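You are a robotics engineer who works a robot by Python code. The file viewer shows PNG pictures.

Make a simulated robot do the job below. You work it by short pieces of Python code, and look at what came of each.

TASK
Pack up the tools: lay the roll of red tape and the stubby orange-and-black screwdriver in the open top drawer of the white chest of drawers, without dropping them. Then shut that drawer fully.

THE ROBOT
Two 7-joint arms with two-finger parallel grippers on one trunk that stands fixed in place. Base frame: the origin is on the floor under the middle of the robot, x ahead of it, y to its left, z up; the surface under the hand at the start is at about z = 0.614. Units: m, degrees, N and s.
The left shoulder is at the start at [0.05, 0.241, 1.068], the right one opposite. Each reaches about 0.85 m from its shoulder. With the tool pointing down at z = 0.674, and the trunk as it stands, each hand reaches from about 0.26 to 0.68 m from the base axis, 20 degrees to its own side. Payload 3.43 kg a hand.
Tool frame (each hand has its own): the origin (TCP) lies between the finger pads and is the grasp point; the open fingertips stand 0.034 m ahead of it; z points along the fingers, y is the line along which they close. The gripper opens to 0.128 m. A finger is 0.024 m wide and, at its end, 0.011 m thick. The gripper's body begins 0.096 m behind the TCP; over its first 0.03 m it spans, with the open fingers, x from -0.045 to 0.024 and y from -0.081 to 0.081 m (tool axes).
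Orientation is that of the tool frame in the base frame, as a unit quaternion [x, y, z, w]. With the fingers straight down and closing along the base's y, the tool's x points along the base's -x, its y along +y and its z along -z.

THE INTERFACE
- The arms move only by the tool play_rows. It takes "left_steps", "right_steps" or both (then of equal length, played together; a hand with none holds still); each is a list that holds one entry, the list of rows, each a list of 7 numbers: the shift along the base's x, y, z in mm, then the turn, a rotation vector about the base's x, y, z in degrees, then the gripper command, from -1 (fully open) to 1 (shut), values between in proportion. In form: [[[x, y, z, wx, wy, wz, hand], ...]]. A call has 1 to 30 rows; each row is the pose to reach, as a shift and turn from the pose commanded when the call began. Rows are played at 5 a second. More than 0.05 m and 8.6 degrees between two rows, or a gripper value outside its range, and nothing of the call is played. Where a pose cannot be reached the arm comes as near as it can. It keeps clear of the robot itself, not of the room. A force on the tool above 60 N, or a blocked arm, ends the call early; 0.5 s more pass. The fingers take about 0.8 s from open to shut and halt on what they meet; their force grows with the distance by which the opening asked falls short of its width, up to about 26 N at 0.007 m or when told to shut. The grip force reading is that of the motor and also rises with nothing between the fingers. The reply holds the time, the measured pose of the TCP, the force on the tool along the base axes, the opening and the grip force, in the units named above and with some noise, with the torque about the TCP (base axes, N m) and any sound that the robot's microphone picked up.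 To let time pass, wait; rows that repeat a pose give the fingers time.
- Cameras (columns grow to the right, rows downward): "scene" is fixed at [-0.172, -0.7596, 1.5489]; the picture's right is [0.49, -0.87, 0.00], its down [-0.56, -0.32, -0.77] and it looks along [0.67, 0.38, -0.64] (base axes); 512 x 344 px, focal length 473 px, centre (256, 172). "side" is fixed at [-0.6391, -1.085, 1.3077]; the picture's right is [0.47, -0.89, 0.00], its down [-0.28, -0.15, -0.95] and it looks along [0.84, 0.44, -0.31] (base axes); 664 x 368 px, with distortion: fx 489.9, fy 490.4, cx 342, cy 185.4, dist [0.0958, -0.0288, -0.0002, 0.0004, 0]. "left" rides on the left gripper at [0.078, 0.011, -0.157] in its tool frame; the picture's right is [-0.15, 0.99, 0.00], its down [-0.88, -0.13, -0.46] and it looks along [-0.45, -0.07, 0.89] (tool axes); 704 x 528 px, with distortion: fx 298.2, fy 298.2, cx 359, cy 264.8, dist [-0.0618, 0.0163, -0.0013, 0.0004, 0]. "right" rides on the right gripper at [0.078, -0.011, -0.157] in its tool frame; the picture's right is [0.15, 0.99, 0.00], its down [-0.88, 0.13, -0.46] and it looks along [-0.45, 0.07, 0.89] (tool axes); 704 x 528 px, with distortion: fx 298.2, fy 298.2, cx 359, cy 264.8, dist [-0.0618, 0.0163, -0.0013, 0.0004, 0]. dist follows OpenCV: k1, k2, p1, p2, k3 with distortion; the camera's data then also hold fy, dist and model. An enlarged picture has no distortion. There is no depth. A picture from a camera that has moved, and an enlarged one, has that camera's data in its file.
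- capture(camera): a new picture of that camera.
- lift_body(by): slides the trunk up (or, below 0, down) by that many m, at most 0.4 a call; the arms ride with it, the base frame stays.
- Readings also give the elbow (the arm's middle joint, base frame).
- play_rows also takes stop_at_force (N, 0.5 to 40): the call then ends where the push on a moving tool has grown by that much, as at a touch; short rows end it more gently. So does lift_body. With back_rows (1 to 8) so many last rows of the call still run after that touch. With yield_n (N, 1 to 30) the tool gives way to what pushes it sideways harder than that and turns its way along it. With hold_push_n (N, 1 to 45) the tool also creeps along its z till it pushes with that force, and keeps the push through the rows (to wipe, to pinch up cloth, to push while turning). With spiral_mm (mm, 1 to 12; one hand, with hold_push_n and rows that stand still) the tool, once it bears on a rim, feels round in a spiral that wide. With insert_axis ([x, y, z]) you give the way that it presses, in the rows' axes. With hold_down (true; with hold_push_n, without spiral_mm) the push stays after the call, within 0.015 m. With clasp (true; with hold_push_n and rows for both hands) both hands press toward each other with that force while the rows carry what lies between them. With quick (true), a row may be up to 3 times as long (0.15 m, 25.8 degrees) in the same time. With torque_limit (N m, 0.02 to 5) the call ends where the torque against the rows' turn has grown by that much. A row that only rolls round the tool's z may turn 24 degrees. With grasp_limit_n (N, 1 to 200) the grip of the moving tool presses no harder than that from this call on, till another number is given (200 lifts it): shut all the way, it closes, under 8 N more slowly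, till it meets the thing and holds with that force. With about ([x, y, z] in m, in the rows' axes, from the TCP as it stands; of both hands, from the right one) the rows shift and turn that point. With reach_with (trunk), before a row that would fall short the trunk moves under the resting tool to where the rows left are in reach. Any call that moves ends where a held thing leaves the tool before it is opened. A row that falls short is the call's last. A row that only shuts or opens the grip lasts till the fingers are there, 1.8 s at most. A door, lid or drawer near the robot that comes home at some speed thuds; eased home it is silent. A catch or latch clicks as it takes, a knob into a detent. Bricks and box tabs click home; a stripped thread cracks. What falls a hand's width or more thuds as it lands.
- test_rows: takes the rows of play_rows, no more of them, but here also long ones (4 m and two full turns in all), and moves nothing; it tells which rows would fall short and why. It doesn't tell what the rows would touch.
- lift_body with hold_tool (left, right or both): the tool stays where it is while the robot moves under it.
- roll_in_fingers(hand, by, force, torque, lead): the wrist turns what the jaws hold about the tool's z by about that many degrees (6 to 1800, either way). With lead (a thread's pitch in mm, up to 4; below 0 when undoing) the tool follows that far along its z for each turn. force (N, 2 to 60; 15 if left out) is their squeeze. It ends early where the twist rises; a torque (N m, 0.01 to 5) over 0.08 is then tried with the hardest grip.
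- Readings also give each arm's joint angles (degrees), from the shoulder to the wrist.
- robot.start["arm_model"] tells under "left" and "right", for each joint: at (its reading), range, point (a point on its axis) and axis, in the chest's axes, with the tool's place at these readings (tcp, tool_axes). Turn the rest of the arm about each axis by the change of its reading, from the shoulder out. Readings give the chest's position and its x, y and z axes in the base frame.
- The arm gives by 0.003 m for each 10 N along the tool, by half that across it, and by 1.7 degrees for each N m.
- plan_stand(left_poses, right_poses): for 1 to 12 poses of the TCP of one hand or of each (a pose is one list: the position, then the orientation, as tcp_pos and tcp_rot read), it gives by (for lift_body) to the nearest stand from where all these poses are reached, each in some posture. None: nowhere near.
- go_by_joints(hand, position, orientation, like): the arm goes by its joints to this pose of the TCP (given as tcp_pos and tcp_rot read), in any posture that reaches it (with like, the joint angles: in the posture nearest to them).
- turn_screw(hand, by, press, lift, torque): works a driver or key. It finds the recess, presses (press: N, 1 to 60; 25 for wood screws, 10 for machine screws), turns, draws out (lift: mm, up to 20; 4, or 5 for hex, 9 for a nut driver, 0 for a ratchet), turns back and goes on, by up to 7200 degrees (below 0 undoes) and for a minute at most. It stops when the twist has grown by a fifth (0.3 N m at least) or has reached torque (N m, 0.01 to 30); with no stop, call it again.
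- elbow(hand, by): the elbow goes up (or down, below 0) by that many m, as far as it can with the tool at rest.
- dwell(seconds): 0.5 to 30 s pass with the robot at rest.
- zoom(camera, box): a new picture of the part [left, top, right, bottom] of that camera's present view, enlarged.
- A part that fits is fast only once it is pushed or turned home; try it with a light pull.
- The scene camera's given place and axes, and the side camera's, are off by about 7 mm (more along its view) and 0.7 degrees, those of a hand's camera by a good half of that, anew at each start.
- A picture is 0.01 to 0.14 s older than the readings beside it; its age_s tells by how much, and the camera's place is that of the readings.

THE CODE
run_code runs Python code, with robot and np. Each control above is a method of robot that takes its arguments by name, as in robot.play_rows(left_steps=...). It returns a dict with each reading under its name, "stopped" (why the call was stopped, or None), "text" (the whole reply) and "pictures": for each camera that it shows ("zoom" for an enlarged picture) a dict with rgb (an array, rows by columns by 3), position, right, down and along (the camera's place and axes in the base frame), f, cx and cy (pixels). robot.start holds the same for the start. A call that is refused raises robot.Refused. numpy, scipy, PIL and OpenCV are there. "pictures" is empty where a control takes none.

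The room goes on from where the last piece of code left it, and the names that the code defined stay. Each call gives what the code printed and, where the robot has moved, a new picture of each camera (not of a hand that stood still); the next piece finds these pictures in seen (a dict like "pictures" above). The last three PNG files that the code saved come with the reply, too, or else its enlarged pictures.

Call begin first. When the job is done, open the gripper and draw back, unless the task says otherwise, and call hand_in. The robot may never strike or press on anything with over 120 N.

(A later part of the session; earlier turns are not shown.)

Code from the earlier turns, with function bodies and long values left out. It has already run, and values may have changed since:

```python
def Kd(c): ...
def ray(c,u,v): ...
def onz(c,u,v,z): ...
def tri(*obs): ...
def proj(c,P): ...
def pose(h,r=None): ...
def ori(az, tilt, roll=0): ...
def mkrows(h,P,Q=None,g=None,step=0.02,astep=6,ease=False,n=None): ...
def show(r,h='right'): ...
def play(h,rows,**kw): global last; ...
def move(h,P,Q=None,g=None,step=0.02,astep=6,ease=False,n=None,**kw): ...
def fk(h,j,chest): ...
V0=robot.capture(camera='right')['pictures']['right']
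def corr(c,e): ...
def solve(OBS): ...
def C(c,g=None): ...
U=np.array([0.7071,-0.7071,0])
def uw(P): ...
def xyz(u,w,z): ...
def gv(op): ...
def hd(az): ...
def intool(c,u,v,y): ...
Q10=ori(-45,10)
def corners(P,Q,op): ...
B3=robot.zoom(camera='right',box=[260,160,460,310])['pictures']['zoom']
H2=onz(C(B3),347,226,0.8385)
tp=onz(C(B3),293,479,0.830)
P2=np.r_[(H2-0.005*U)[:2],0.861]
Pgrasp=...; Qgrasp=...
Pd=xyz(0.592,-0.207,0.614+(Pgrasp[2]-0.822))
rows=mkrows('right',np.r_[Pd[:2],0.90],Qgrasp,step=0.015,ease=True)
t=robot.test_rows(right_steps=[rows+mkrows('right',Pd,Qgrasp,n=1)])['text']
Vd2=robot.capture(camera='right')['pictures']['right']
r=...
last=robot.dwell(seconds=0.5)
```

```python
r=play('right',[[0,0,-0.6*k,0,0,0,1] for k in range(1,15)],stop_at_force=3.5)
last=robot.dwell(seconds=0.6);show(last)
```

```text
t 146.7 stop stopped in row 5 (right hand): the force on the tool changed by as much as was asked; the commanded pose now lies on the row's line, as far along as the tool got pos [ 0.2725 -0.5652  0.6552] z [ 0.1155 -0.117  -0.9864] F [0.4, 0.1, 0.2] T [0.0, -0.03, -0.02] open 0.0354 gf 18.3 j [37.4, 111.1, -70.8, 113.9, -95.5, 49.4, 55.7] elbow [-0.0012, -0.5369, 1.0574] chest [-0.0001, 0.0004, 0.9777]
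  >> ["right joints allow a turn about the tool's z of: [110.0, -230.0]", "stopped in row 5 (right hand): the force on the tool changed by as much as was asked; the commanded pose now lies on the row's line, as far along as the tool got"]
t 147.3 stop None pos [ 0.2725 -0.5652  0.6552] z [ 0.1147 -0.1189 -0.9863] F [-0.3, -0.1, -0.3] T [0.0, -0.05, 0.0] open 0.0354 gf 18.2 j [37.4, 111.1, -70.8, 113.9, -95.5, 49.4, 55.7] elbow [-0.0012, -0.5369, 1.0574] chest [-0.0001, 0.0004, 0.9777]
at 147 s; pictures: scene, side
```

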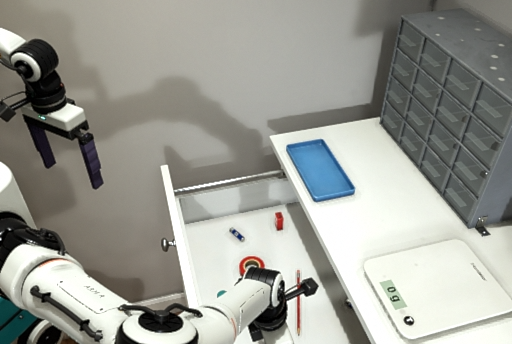

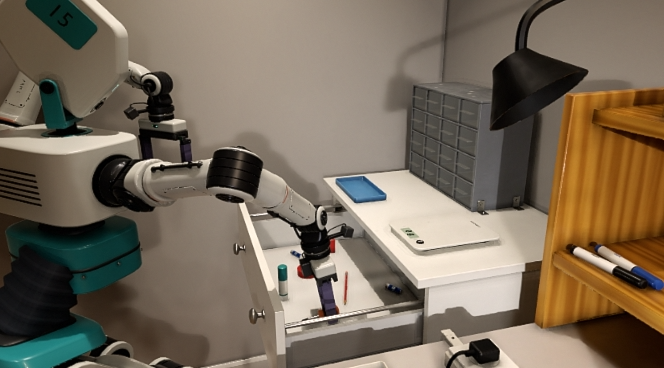

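```python
r=play('right',[[0,0,0,0,0,0,gv(o)] for o in (0.039,0.042,0.046,0.052,0.06,0.06)])
last=robot.dwell(seconds=0.8)
p,q=pose('right')
r=move('right',p+[0,0,0.045],step=0.01,ease=True)
r=move('right',np.r_[p[:2],0.90],step=0.02,ease=True)
Vd3=robot.capture(camera='right')['pictures']['right']
zz=robot.zoom(camera='side',box=[210,170,450,368])
```

```text
t 148.9 stop None pos [ 0.2723 -0.5649  0.6552] z [ 0.1142 -0.1251 -0.9855] F [0.5, 0.4, 0.7] T [0.02, -0.06, 0.01] open 0.0605 gf 0.1 j [37.3, 111.2, -70.8, 114.2, -96.1, 49.2, 56.4] elbow [-0.0027, -0.5366, 1.0602] chest [-0.0001, 0.0004, 0.9777]
  >> ["right joints allow a turn about the tool's z of: [110.0, -230.0]"]
t 151.4 stop None pos [ 0.2727 -0.5645  0.7001] z [ 0.1142 -0.1251 -0.9855] F [0.2, 0.5, 0.9] T [0.03, -0.02, -0.03] open 0.0605 gf 0.0 j [39.3, 115.8, -66.0, 116.2, -90.2, 54.6, 52.6] elbow [-0.0207, -0.5291, 1.0767] chest [-0.0001, 0.0004, 0.9777]
  >> ["right joints allow a turn about the tool's z of: [120.0, -220.0]"]
t 154.6 stop None pos [ 0.2717 -0.5645  0.8996] z [ 0.1142 -0.1251 -0.9855] F [-0.9, -0.8, 0.1] T [-0.02, 0.02, -0.03] open 0.0605 gf 0.1 j [42.9, 125.4, -37.2, 109.6, -69.2, 84.6, 42.1] elbow [-0.0535, -0.5019, 1.1124] chest [-0.001, 0.0003, 0.9787]
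  >> ["right joints allow a turn about the tool's z of: [140.0, -220.0]"]
at 155 s; pictures: scene, right, side, 227_zoom.png
```

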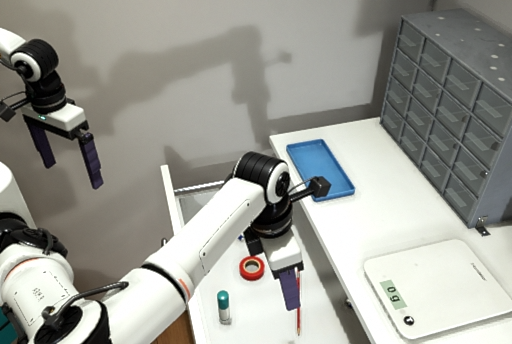

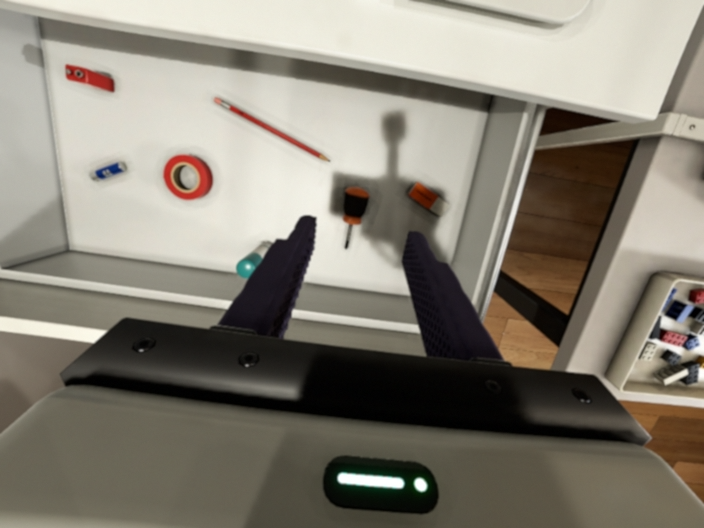

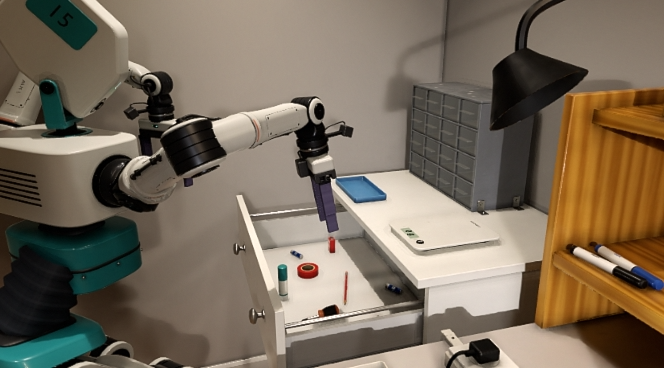

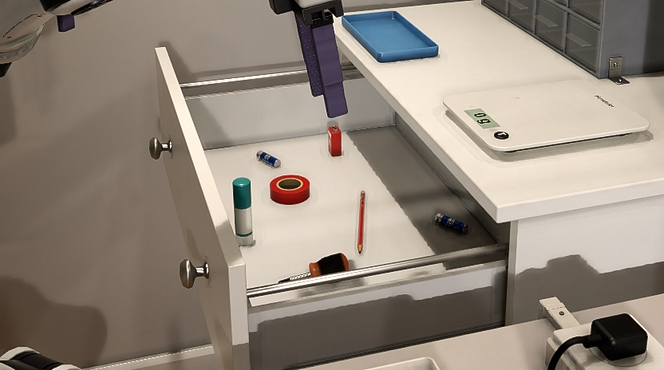

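```python
print('front outer top edge', uw(onz(C(V0),161,142,.7926)),uw(onz(C(V0),440,281,.7926)),'inner',uw(onz(C(V0),163,133,.7926)))
def tcp_for(u,w,z,tl):
    Q=ori(-45,tl);return xyz(u,w,z)-Q.apply([0.012,0,0.034]),Q
for w in (0.03,-0.02,-0.07):
  for t0 in (12,20,30):
    ps=[]
    for u,z,tl in ((0.40,0.83,t0),(0.40,0.73,t0),(0.5,0.73,t0),(0.6,0.73,30),(0.75,0.73,35)):
        P,Q=tcp_for(u,w,z,tl);ps.append(list(P)+list(Q.as_quat()))
    print(w,t0,robot.plan_stand(right_poses=ps)['text'])
```

```text
front outer top edge [0.4318 0.2748 0.7926] [ 0.4358 -0.2392  0.7926] inner [0.4462 0.2748 0.7926]
0.03 12 by: -0.1
0.03 20 by: None
0.03 30 by: None
-0.02 12 by: None
-0.02 20 by: None
-0.02 30 by: None
-0.07 12 by: None
-0.07 20 by: None
-0.07 30 by: None
at 155 s; pictures: scene, side
```

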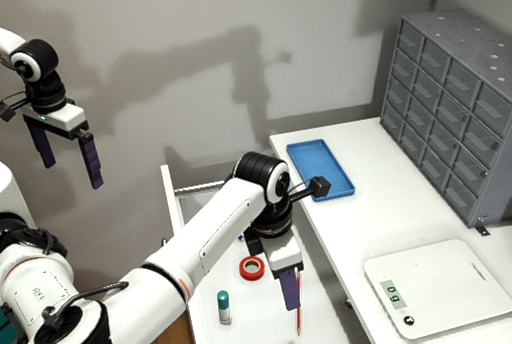

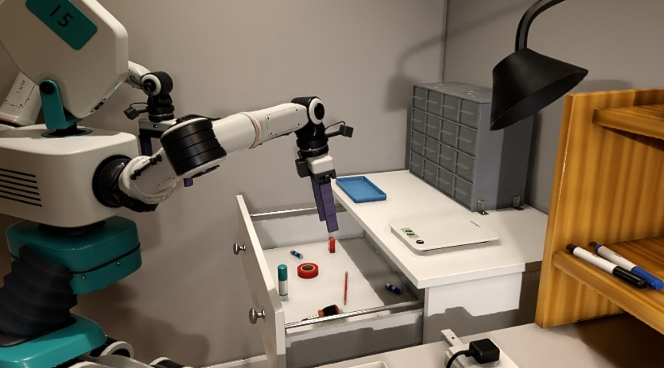

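```python
for w in (0.05,0.0,-0.07,-0.14):
  for t0 in (3,8,15):
    out=[]
    for u,z in ((0.41,0.83),(0.41,0.76),(0.5,0.76)):
        P,Q=tcp_for(u,w,z,t0);out.append(robot.plan_stand(right_poses=[list(P)+list(Q.as_quat())])['text'])
    print(w,t0,out)
```

```text
0.05 3 ['by: 0.0', 'by: 0.0', 'by: 0.0']
0.05 8 ['by: 0.0', 'by: 0.0', 'by: 0.0']
0.05 15 ['by: 0.0', 'by: 0.0', 'by: 0.0']
0.0 3 ['by: 0.0', 'by: 0.0', 'by: 0.0']
0.0 8 ['by: 0.0', 'by: -0.1', 'by: 0.0']
0.0 15 ['by: -0.1', 'by: -0.1', 'by: 0.0']
-0.07 3 ['by: -0.1', 'by: -0.1', 'by: 0.0']
-0.07 8 ['by: -0.1', 'by: 0.2', 'by: 0.0']
-0.07 15 ['by: -0.1', 'by: None', 'by: 0.0']
-0.14 3 ['by: -0.1', 'by: -0.1', 'by: 0.0']
-0.14 8 ['by: -0.1', 'by: None', 'by: 0.0']
-0.14 15 ['by: -0.1', 'by: None', 'by: -0.1']
at 155 s; pictures: scene, side
```

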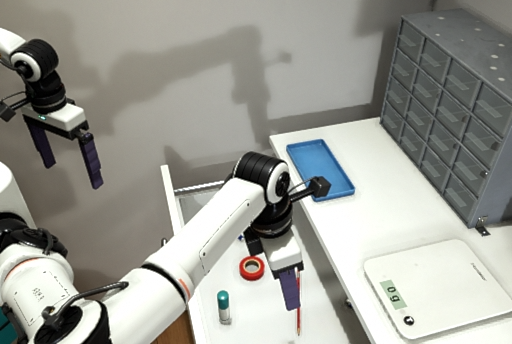

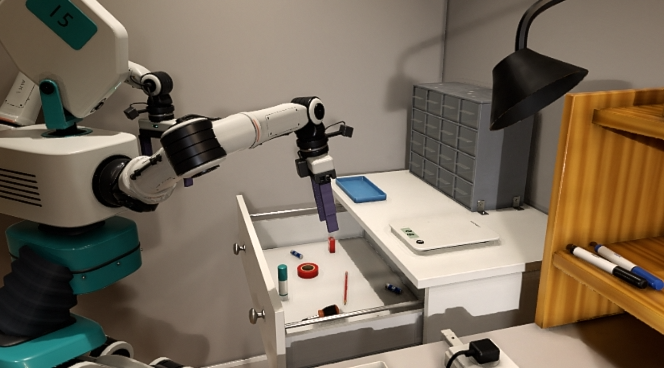

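```python
WP=0.04
Pa,Qa=tcp_for(0.412,WP,0.86,6);Pb,_=tcp_for(0.412,WP,0.755,6);Pc,_=tcp_for(0.60,WP,0.755,6)
Pm=xyz(0.56,WP-0.02,0.90)
rows=mkrows('right',Pm,Qa,g=1,step=0.018,ease=True)
allr=rows+mkrows('right',Pa,Qa,g=1,n=1)+mkrows('right',Pb,Qa,g=1,n=1)+mkrows('right',Pc,Qa,g=1,n=1)
t=robot.test_rows(right_steps=[allr])['text'];print(t)
if t.startswith('every'):
    r=play('right',rows)
    r=move('right',Pa,Qa,step=0.015,ease=True)
    print(uw(pose('right')[0]))
```

```text
every row is in reach
t 158.9 stop None pos [ 0.4107 -0.3833  0.898 ] z [ 0.0743 -0.0763 -0.9943] F [0.6, 0.2, 0.1] T [-0.03, -0.01, 0.02] open 0.0001 gf 12.1 j [-13.1, 129.9, 17.8, 106.9, -58.1, 78.1, 70.8] elbow [0.116, -0.4762, 1.1715] chest [-0.001, 0.0003, 0.9786]
  >> ["right joints allow a turn about the tool's z of: [110.0, -250.0]"]
t 162.7 stop None pos [ 0.3084 -0.2514  0.894 ] z [ 0.0755 -0.0682 -0.9948] F [0.4, 0.7, 0.4] T [-0.05, 0.04, -0.02] open 0.0001 gf 11.8 j [-7.2, 135.3, 30.5, 132.5, -50.2, 73.3, 97.7] elbow [0.0946, -0.4535, 1.2033] chest [0.0, -0.0003, 0.9794]
  >> ["right joints allow a turn about the tool's z of: [80.0, -280.0]"]
[0.3958 0.0403 0.894 ]
at 163 s; pictures: scene, right, side
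```

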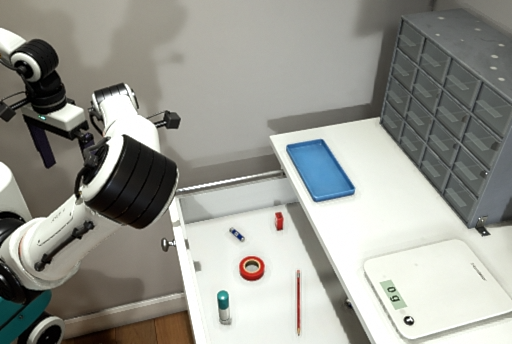

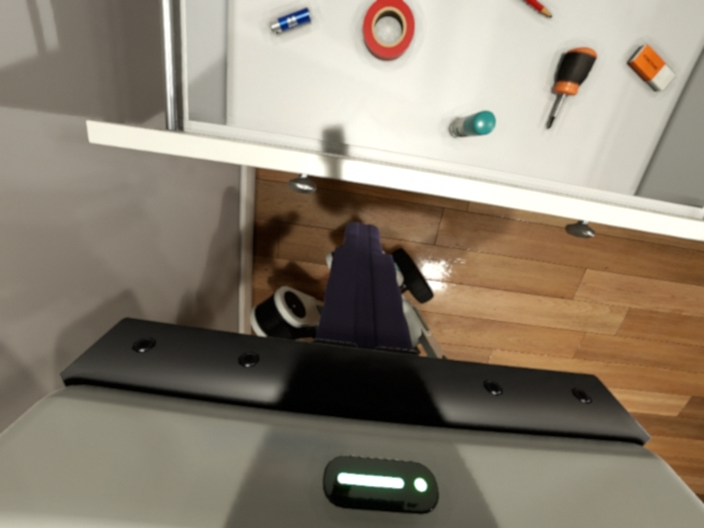

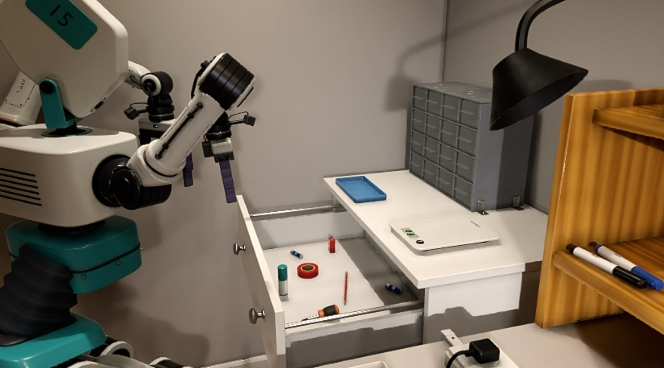

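```python
r=move('right',Pb,Qa,step=0.01,ease=True,stop_at_force=5)
if not r['stopped']:
    P,_=tcp_for(0.475,WP,0.755,6)
    r=move('right',P,Qa,n=24,stop_at_force=20)
    print(uw(pose('right')[0]))
```

```text
t 167.8 stop None pos [ 0.3084 -0.2515  0.787 ] z [ 0.0747 -0.0699 -0.9948] F [0.7, -0.2, -0.5] T [-0.02, 0.03, 0.04] open 0.0001 gf 11.7 j [-25.1, 132.7, 28.0, 140.6, -73.0, 60.8, 112.1] elbow [0.1567, -0.4622, 1.1691] chest [0.0007, 0.0002, 0.9813]
  >> ["right joints allow a turn about the tool's z of: [60.0, -290.0]"]
t 173.1 stop None pos [ 0.3517 -0.2949  0.7875] z [ 0.0673 -0.0776 -0.9947] F [-2.4, 3.5, 0.3] T [0.08, 0.04, -0.01] open 0.0001 gf 12.1 j [-25.9, 128.7, 23.5, 130.5, -73.2, 64.0, 99.4] elbow [0.1551, -0.4781, 1.1544] chest [0.0005, 0.0005, 0.9813]
  >> ["right joints allow a turn about the tool's z of: [80.0, -270.0]"]
[0.4572 0.0402 0.7875]
at 173 s; pictures: scene, right, side
```

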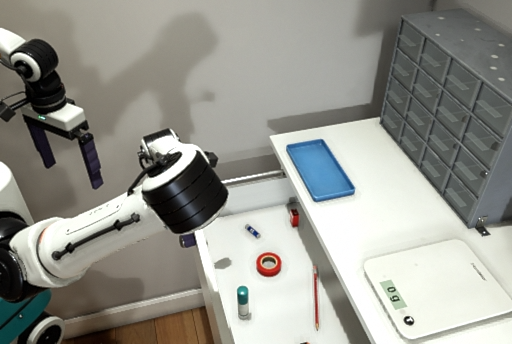

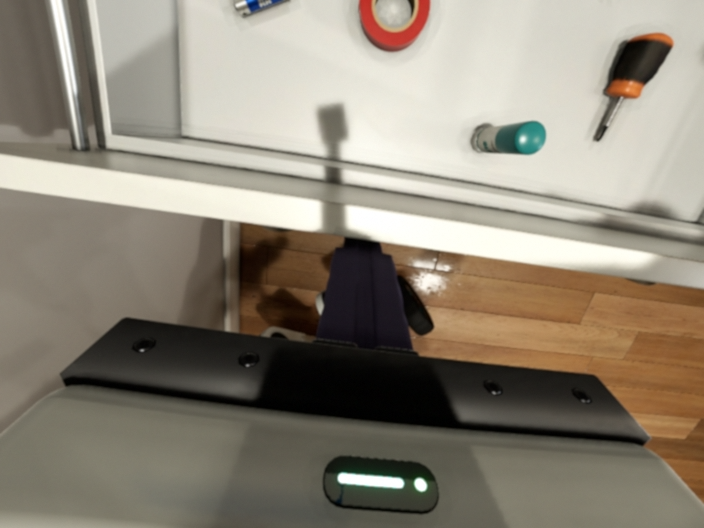

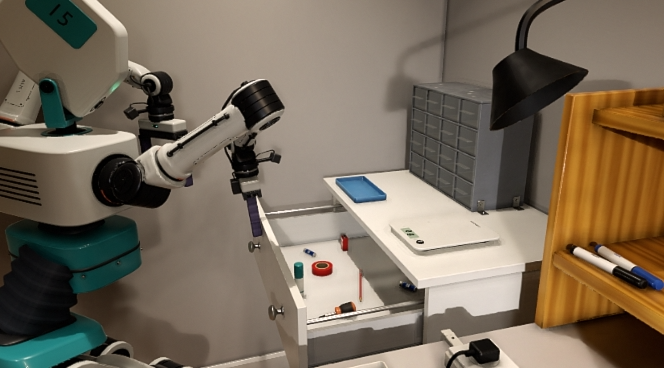

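```python
P,_=tcp_for(0.61,WP,0.755,6)
r=move('right',P,Qa,n=30,ease=True,stop_at_force=15)
if not r['stopped']:
    P,_=tcp_for(0.592,WP,0.755,6)
    r=move('right',P,Qa,n=4)
    P,Qe=tcp_for(0.592,-0.04,0.72,42)
    rows=mkrows('right',P,Qe,astep=3,step=0.01,ease=True)
    Pe,_=tcp_for(0.76,-0.04,0.72,42)
    t=robot.test_rows(right_steps=[rows+mkrows('right',Pe,Qe,n=1)])['text'];print(t)
    if t.startswith('every'): r=play('right',rows,stop_at_force=6)
```

```text
t 180.2 stop None pos [ 0.4489 -0.3937  0.7873] z [ 0.0734 -0.0735 -0.9946] F [-2.7, 3.7, -1.9] T [0.14, 0.1, 0.0] open 0.0001 gf 11.9 j [-34.4, 125.8, 23.2, 104.2, -70.3, 66.8, 74.3] elbow [0.1708, -0.4884, 1.1228] chest [-0.0005, 0.0002, 0.9797]
  >> ["right joints allow a turn about the tool's z of: [110.0, -250.0]"]
t 181.4 stop None pos [ 0.4371 -0.3795  0.7876] z [ 0.0799 -0.0784 -0.9937] F [-0.8, -0.3, -0.2] T [0.01, 0.03, 0.01] open 0.0001 gf 11.6 j [-32.4, 126.0, 22.5, 108.4, -71.4, 66.3, 78.0] elbow [0.1682, -0.4865, 1.1249] chest [-0.0005, 0.0002, 0.9797]
  >> ["right joints allow a turn about the tool's z of: [100.0, -250.0]"]
every row is in reach
t 186.0 stop None pos [ 0.3693 -0.4243  0.7385] z [ 0.4698 -0.4721 -0.746 ] F [0.6, 0.2, 0.7] T [-0.05, -0.02, 0.02] open 0.0001 gf 12.4 j [-27.0, 117.4, -0.3, 143.6, -140.3, 73.5, 127.8] elbow [0.1327, -0.5158, 1.0961] chest [-0.0004, 0.0002, 0.98]
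  >> ["right joints allow a turn about the tool's z of: [60.0, -320.0]"]
at 186 s; pictures: scene, right, side
```

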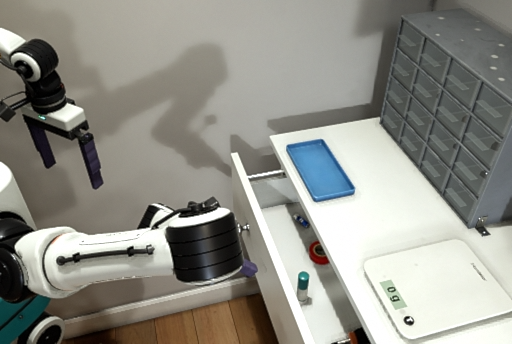

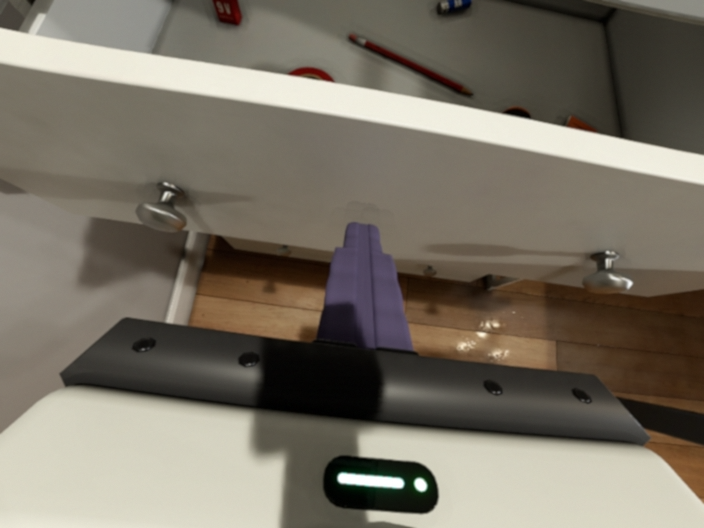

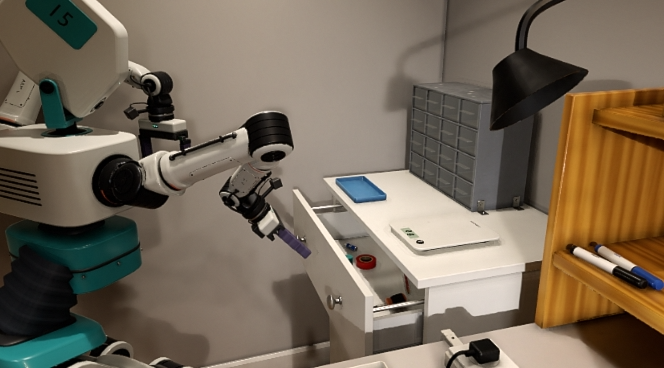

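```python
P,_=tcp_for(0.69,-0.04,0.72,42)
r=move('right',P,Qe,n=30,stop_at_force=15)
def tipu():
    p,q=pose('right');return uw(p+q.apply([0.012,0,0.034]))
print(tipu())
zz=robot.zoom(camera='side',box=[300,160,480,368])
```

```text
t 192.4 stop None pos [ 0.4353 -0.4919  0.7364] z [ 0.4764 -0.4656 -0.7458] F [-1.8, 3.4, 0.6] T [0.07, 0.01, 0.07] open 0.0001 gf 12.3 j [-24.9, 117.0, -3.1, 125.8, -136.2, 59.0, 114.7] elbow [0.1268, -0.5179, 1.0985] chest [-0.0006, 0.0004, 0.9794]
  >> ["right joints allow a turn about the tool's z of: [70.0, -320.0]"]
[ 0.6872 -0.0398  0.719 ]
at 192 s; pictures: scene, right, side, 289_zoom.png
```

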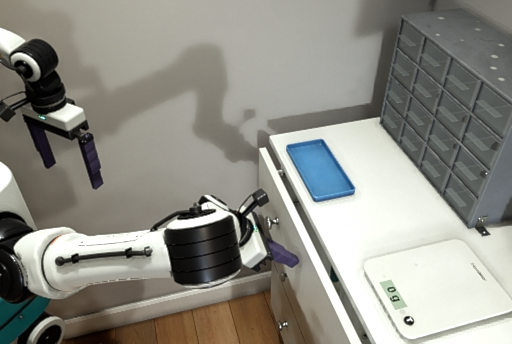

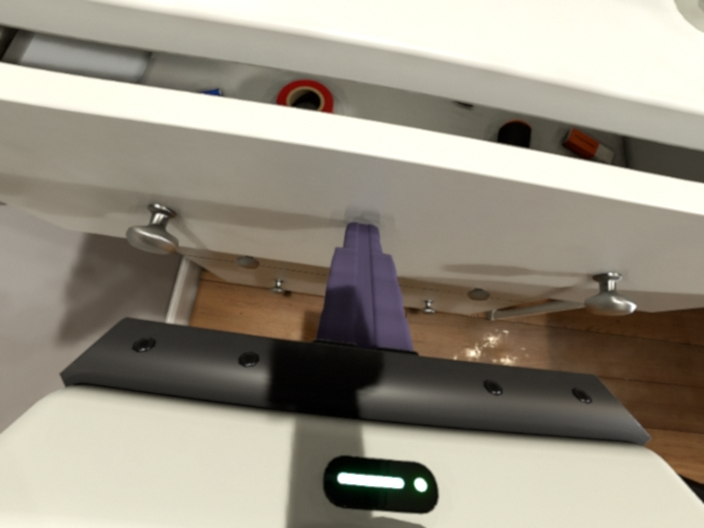

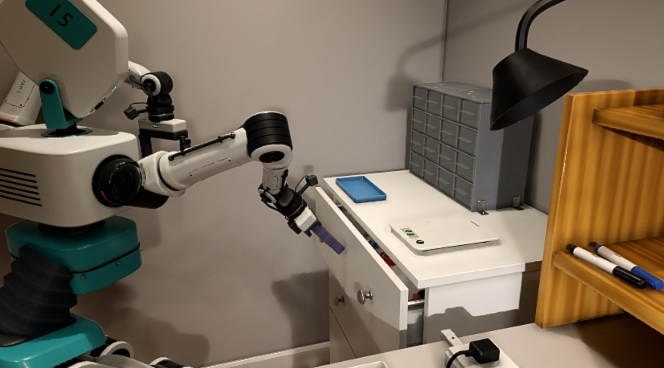

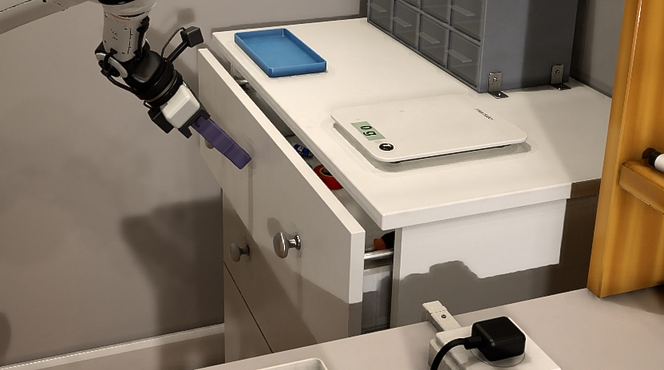

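```python
P,_=tcp_for(0.748,-0.04,0.72,42)
r=move('right',P,Qe,n=30,stop_at_force=12)
print(tipu())
last=robot.dwell(seconds=0.5);show(last)
zz=robot.zoom(camera='side',box=[300,160,480,368])
```

```text
t 197.8 stop stopped in row 25 (right hand): the force on the tool changed by as much as was asked; the commanded pose now lies on the row's line, as far along as the tool got pos [ 0.4642 -0.5233  0.7367] z [ 0.4685 -0.4762 -0.7442] F [-1.7, 1.9, 1.7] T [0.0, 0.02, -0.02] open 0.0001 gf 12.1 j [-29.9, 118.4, 0.3, 116.6, -132.7, 53.7, 109.5] elbow [0.1393, -0.515, 1.0986] chest [-0.0006, 0.0003, 0.9798]
  >> ["right joints allow a turn about the tool's z of: [80.0, -310.0]", 'heard: click', "stopped in row 25 (right hand): the force on the tool changed by as much as was asked; the commanded pose now lies on the row's line, as far along as the tool got"]
[ 0.7299 -0.0419  0.7194]
t 198.3 stop None pos [ 0.4642 -0.5233  0.7367] z [ 0.4685 -0.4762 -0.7442] F [-1.6, 1.7, -0.1] T [0.05, 0.08, -0.03] open 0.0001 gf 11.6 j [-29.9, 118.3, 0.3, 116.6, -132.7, 53.7, 109.6] elbow [0.1393, -0.515, 1.0986] chest [-0.0006, 0.0003, 0.9798]
at 198 s; pictures: scene, right, side, 293_zoom.png
```

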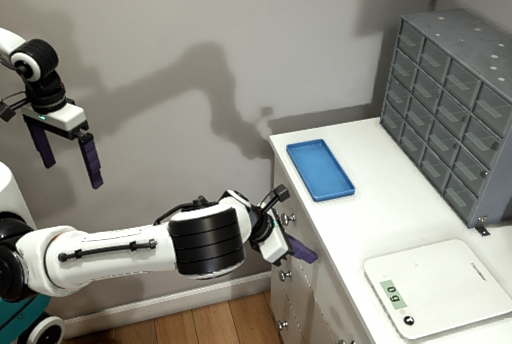

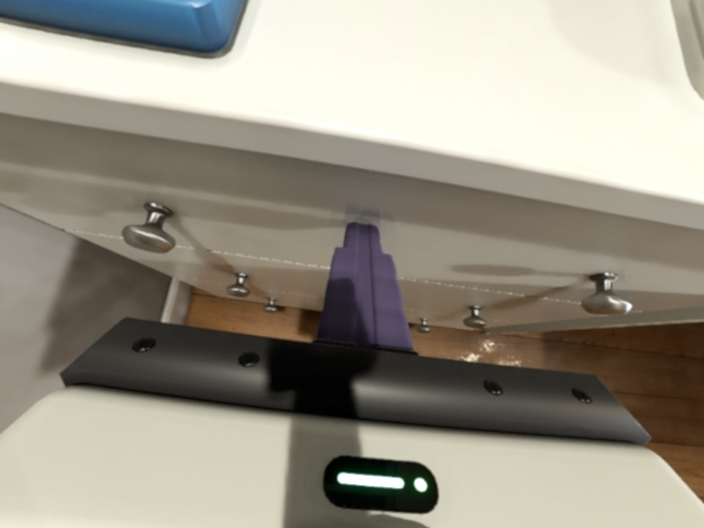

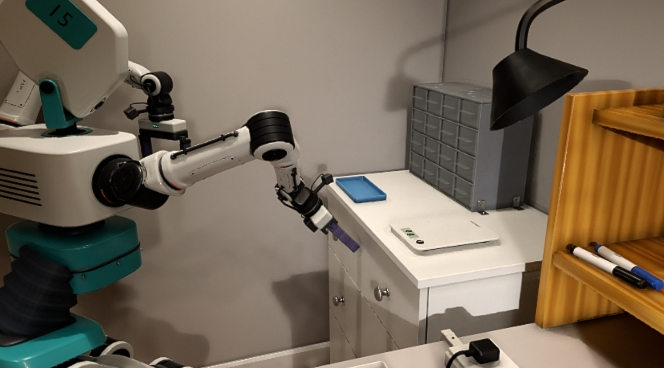

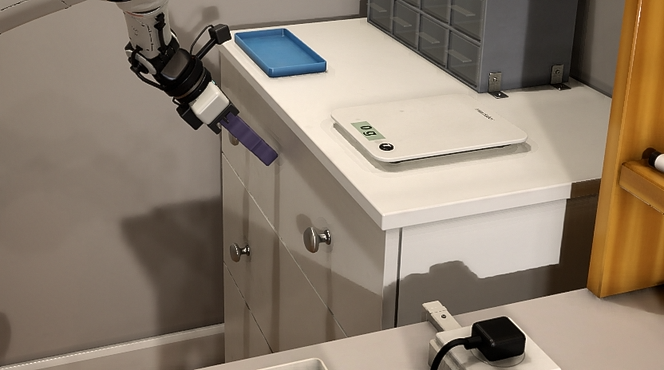

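```python
P,_=tcp_for(0.66,-0.04,0.73,42)
r=move('right',P,Qe,step=0.008,ease=True)
rows=mkrows('right',xyz(0.57,-0.02,0.90),ori(-45,22),g=-1,step=0.015,ease=True)
t=robot.test_rows(right_steps=[rows])['text'];print(t)
if t.startswith('every'): r=play('right',rows)
last=robot.dwell(seconds=2);show(last)
zz=robot.zoom(camera='side',box=[300,160,480,368])
zz2=robot.zoom(camera='side',box=[390,265,450,345])
```

```text
t 201.5 stop None pos [ 0.4163 -0.4723  0.7481] z [ 0.4742 -0.4738 -0.7421] F [1.2, -1.4, 0.1] T [0.0, -0.03, -0.01] open 0.0001 gf 12.0 j [-22.6, 116.8, -3.2, 131.5, -136.4, 64.0, 117.1] elbow [0.1216, -0.5179, 1.1] chest [0.0003, 0.0003, 0.9796]
  >> ["right joints allow a turn about the tool's z of: [70.0, -320.0]"]
every row is in reach
t 205.2 stop None pos [ 0.3885 -0.4159  0.8989] z [ 0.2709 -0.2678 -0.9246] F [-0.4, 0.2, -0.7] T [-0.03, 0.02, -0.05] open 0.1281 gf 0.1 j [3.1, 128.4, 5.5, 122.7, -75.4, 71.7, 80.6] elbow [0.059, -0.4808, 1.1738] chest [0.0005, 0.0002, 0.9791]
  >> ["right joints allow a turn about the tool's z of: [100.0, -250.0]"]
t 207.2 stop None pos [ 0.3884 -0.4161  0.8989] z [ 0.2709 -0.2678 -0.9246] F [0.1, -0.8, 0.2] T [-0.05, 0.01, -0.01] open 0.1281 gf 0.0 j [3.1, 128.4, 5.4, 122.7, -75.4, 71.8, 80.6] elbow [0.059, -0.4808, 1.1738] chest [0.0004, 0.0002, 0.9791]
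at 207 s; pictures: scene, right, side, 299_zoom.png, 300_zoom.png
```

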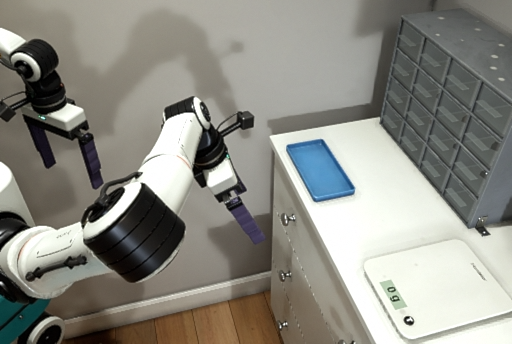

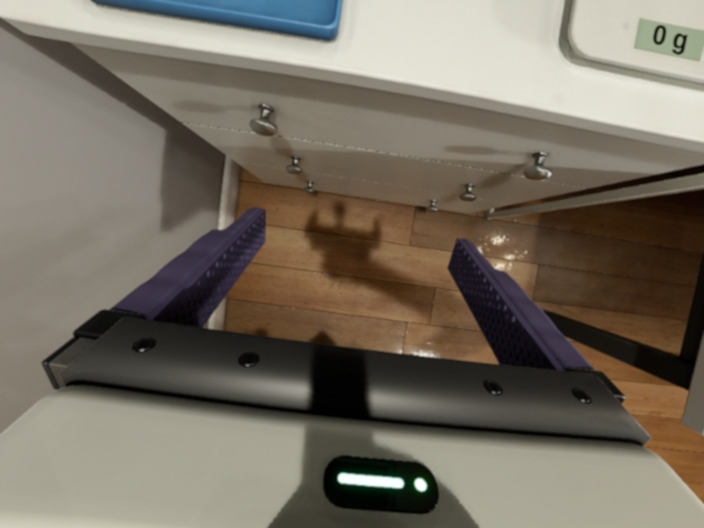

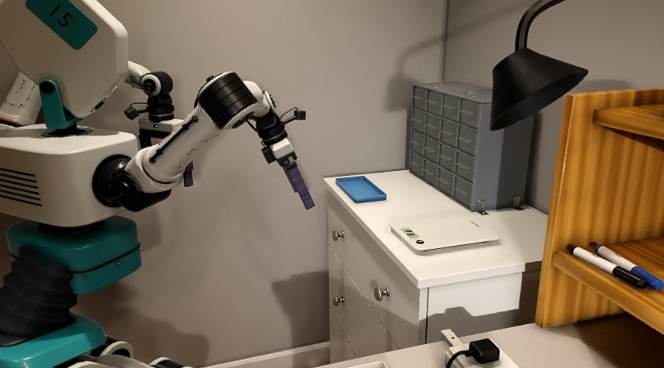

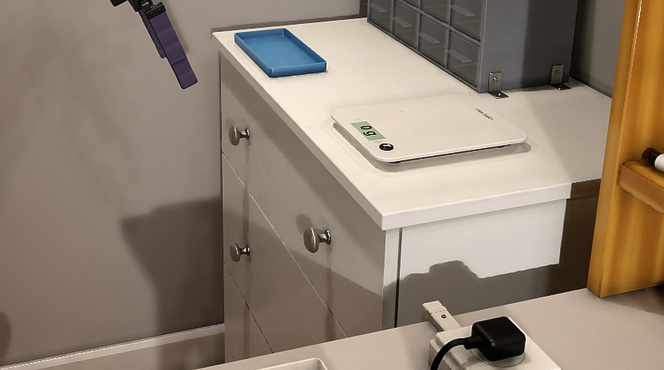

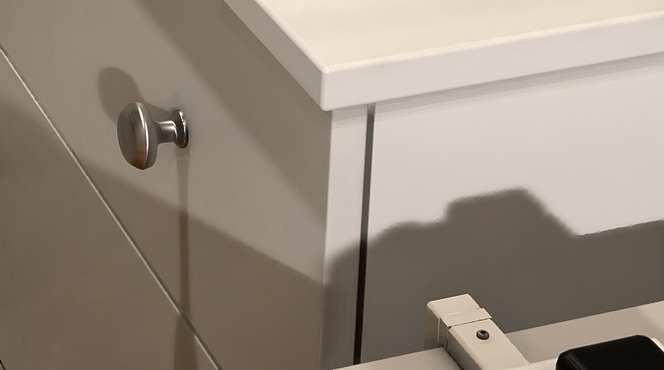

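```python
a=robot.zoom(camera='side',box=[318,232,348,262])
b=robot.zoom(camera='side',box=[385,315,445,355])
c=robot.zoom(camera='right',box=[130,80,330,200])
```

```text
at 207 s; pictures: 302_zoom.png, 303_zoom.png, 304_zoom.png
```

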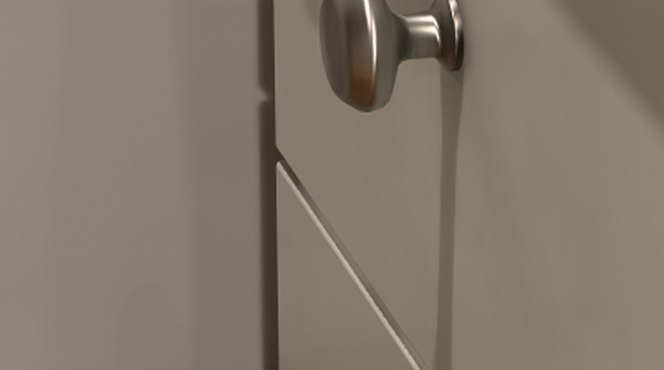

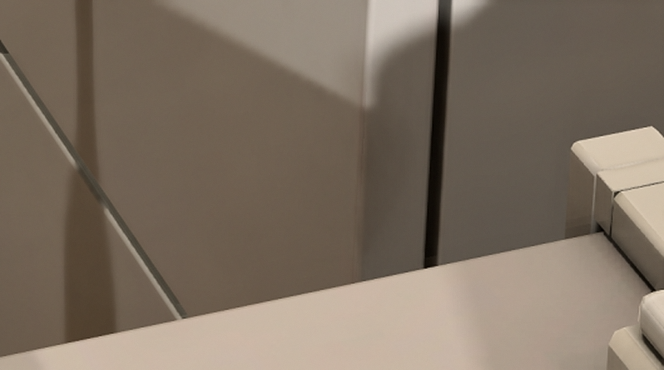

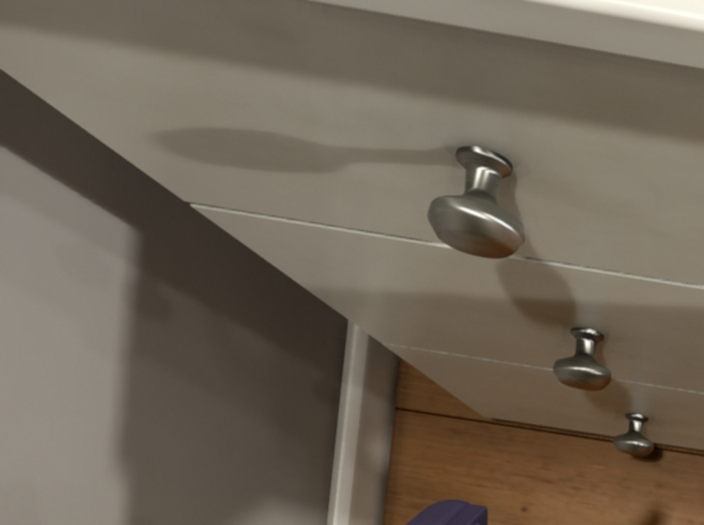

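Request:
hand_in()

```text
Handed in.
```

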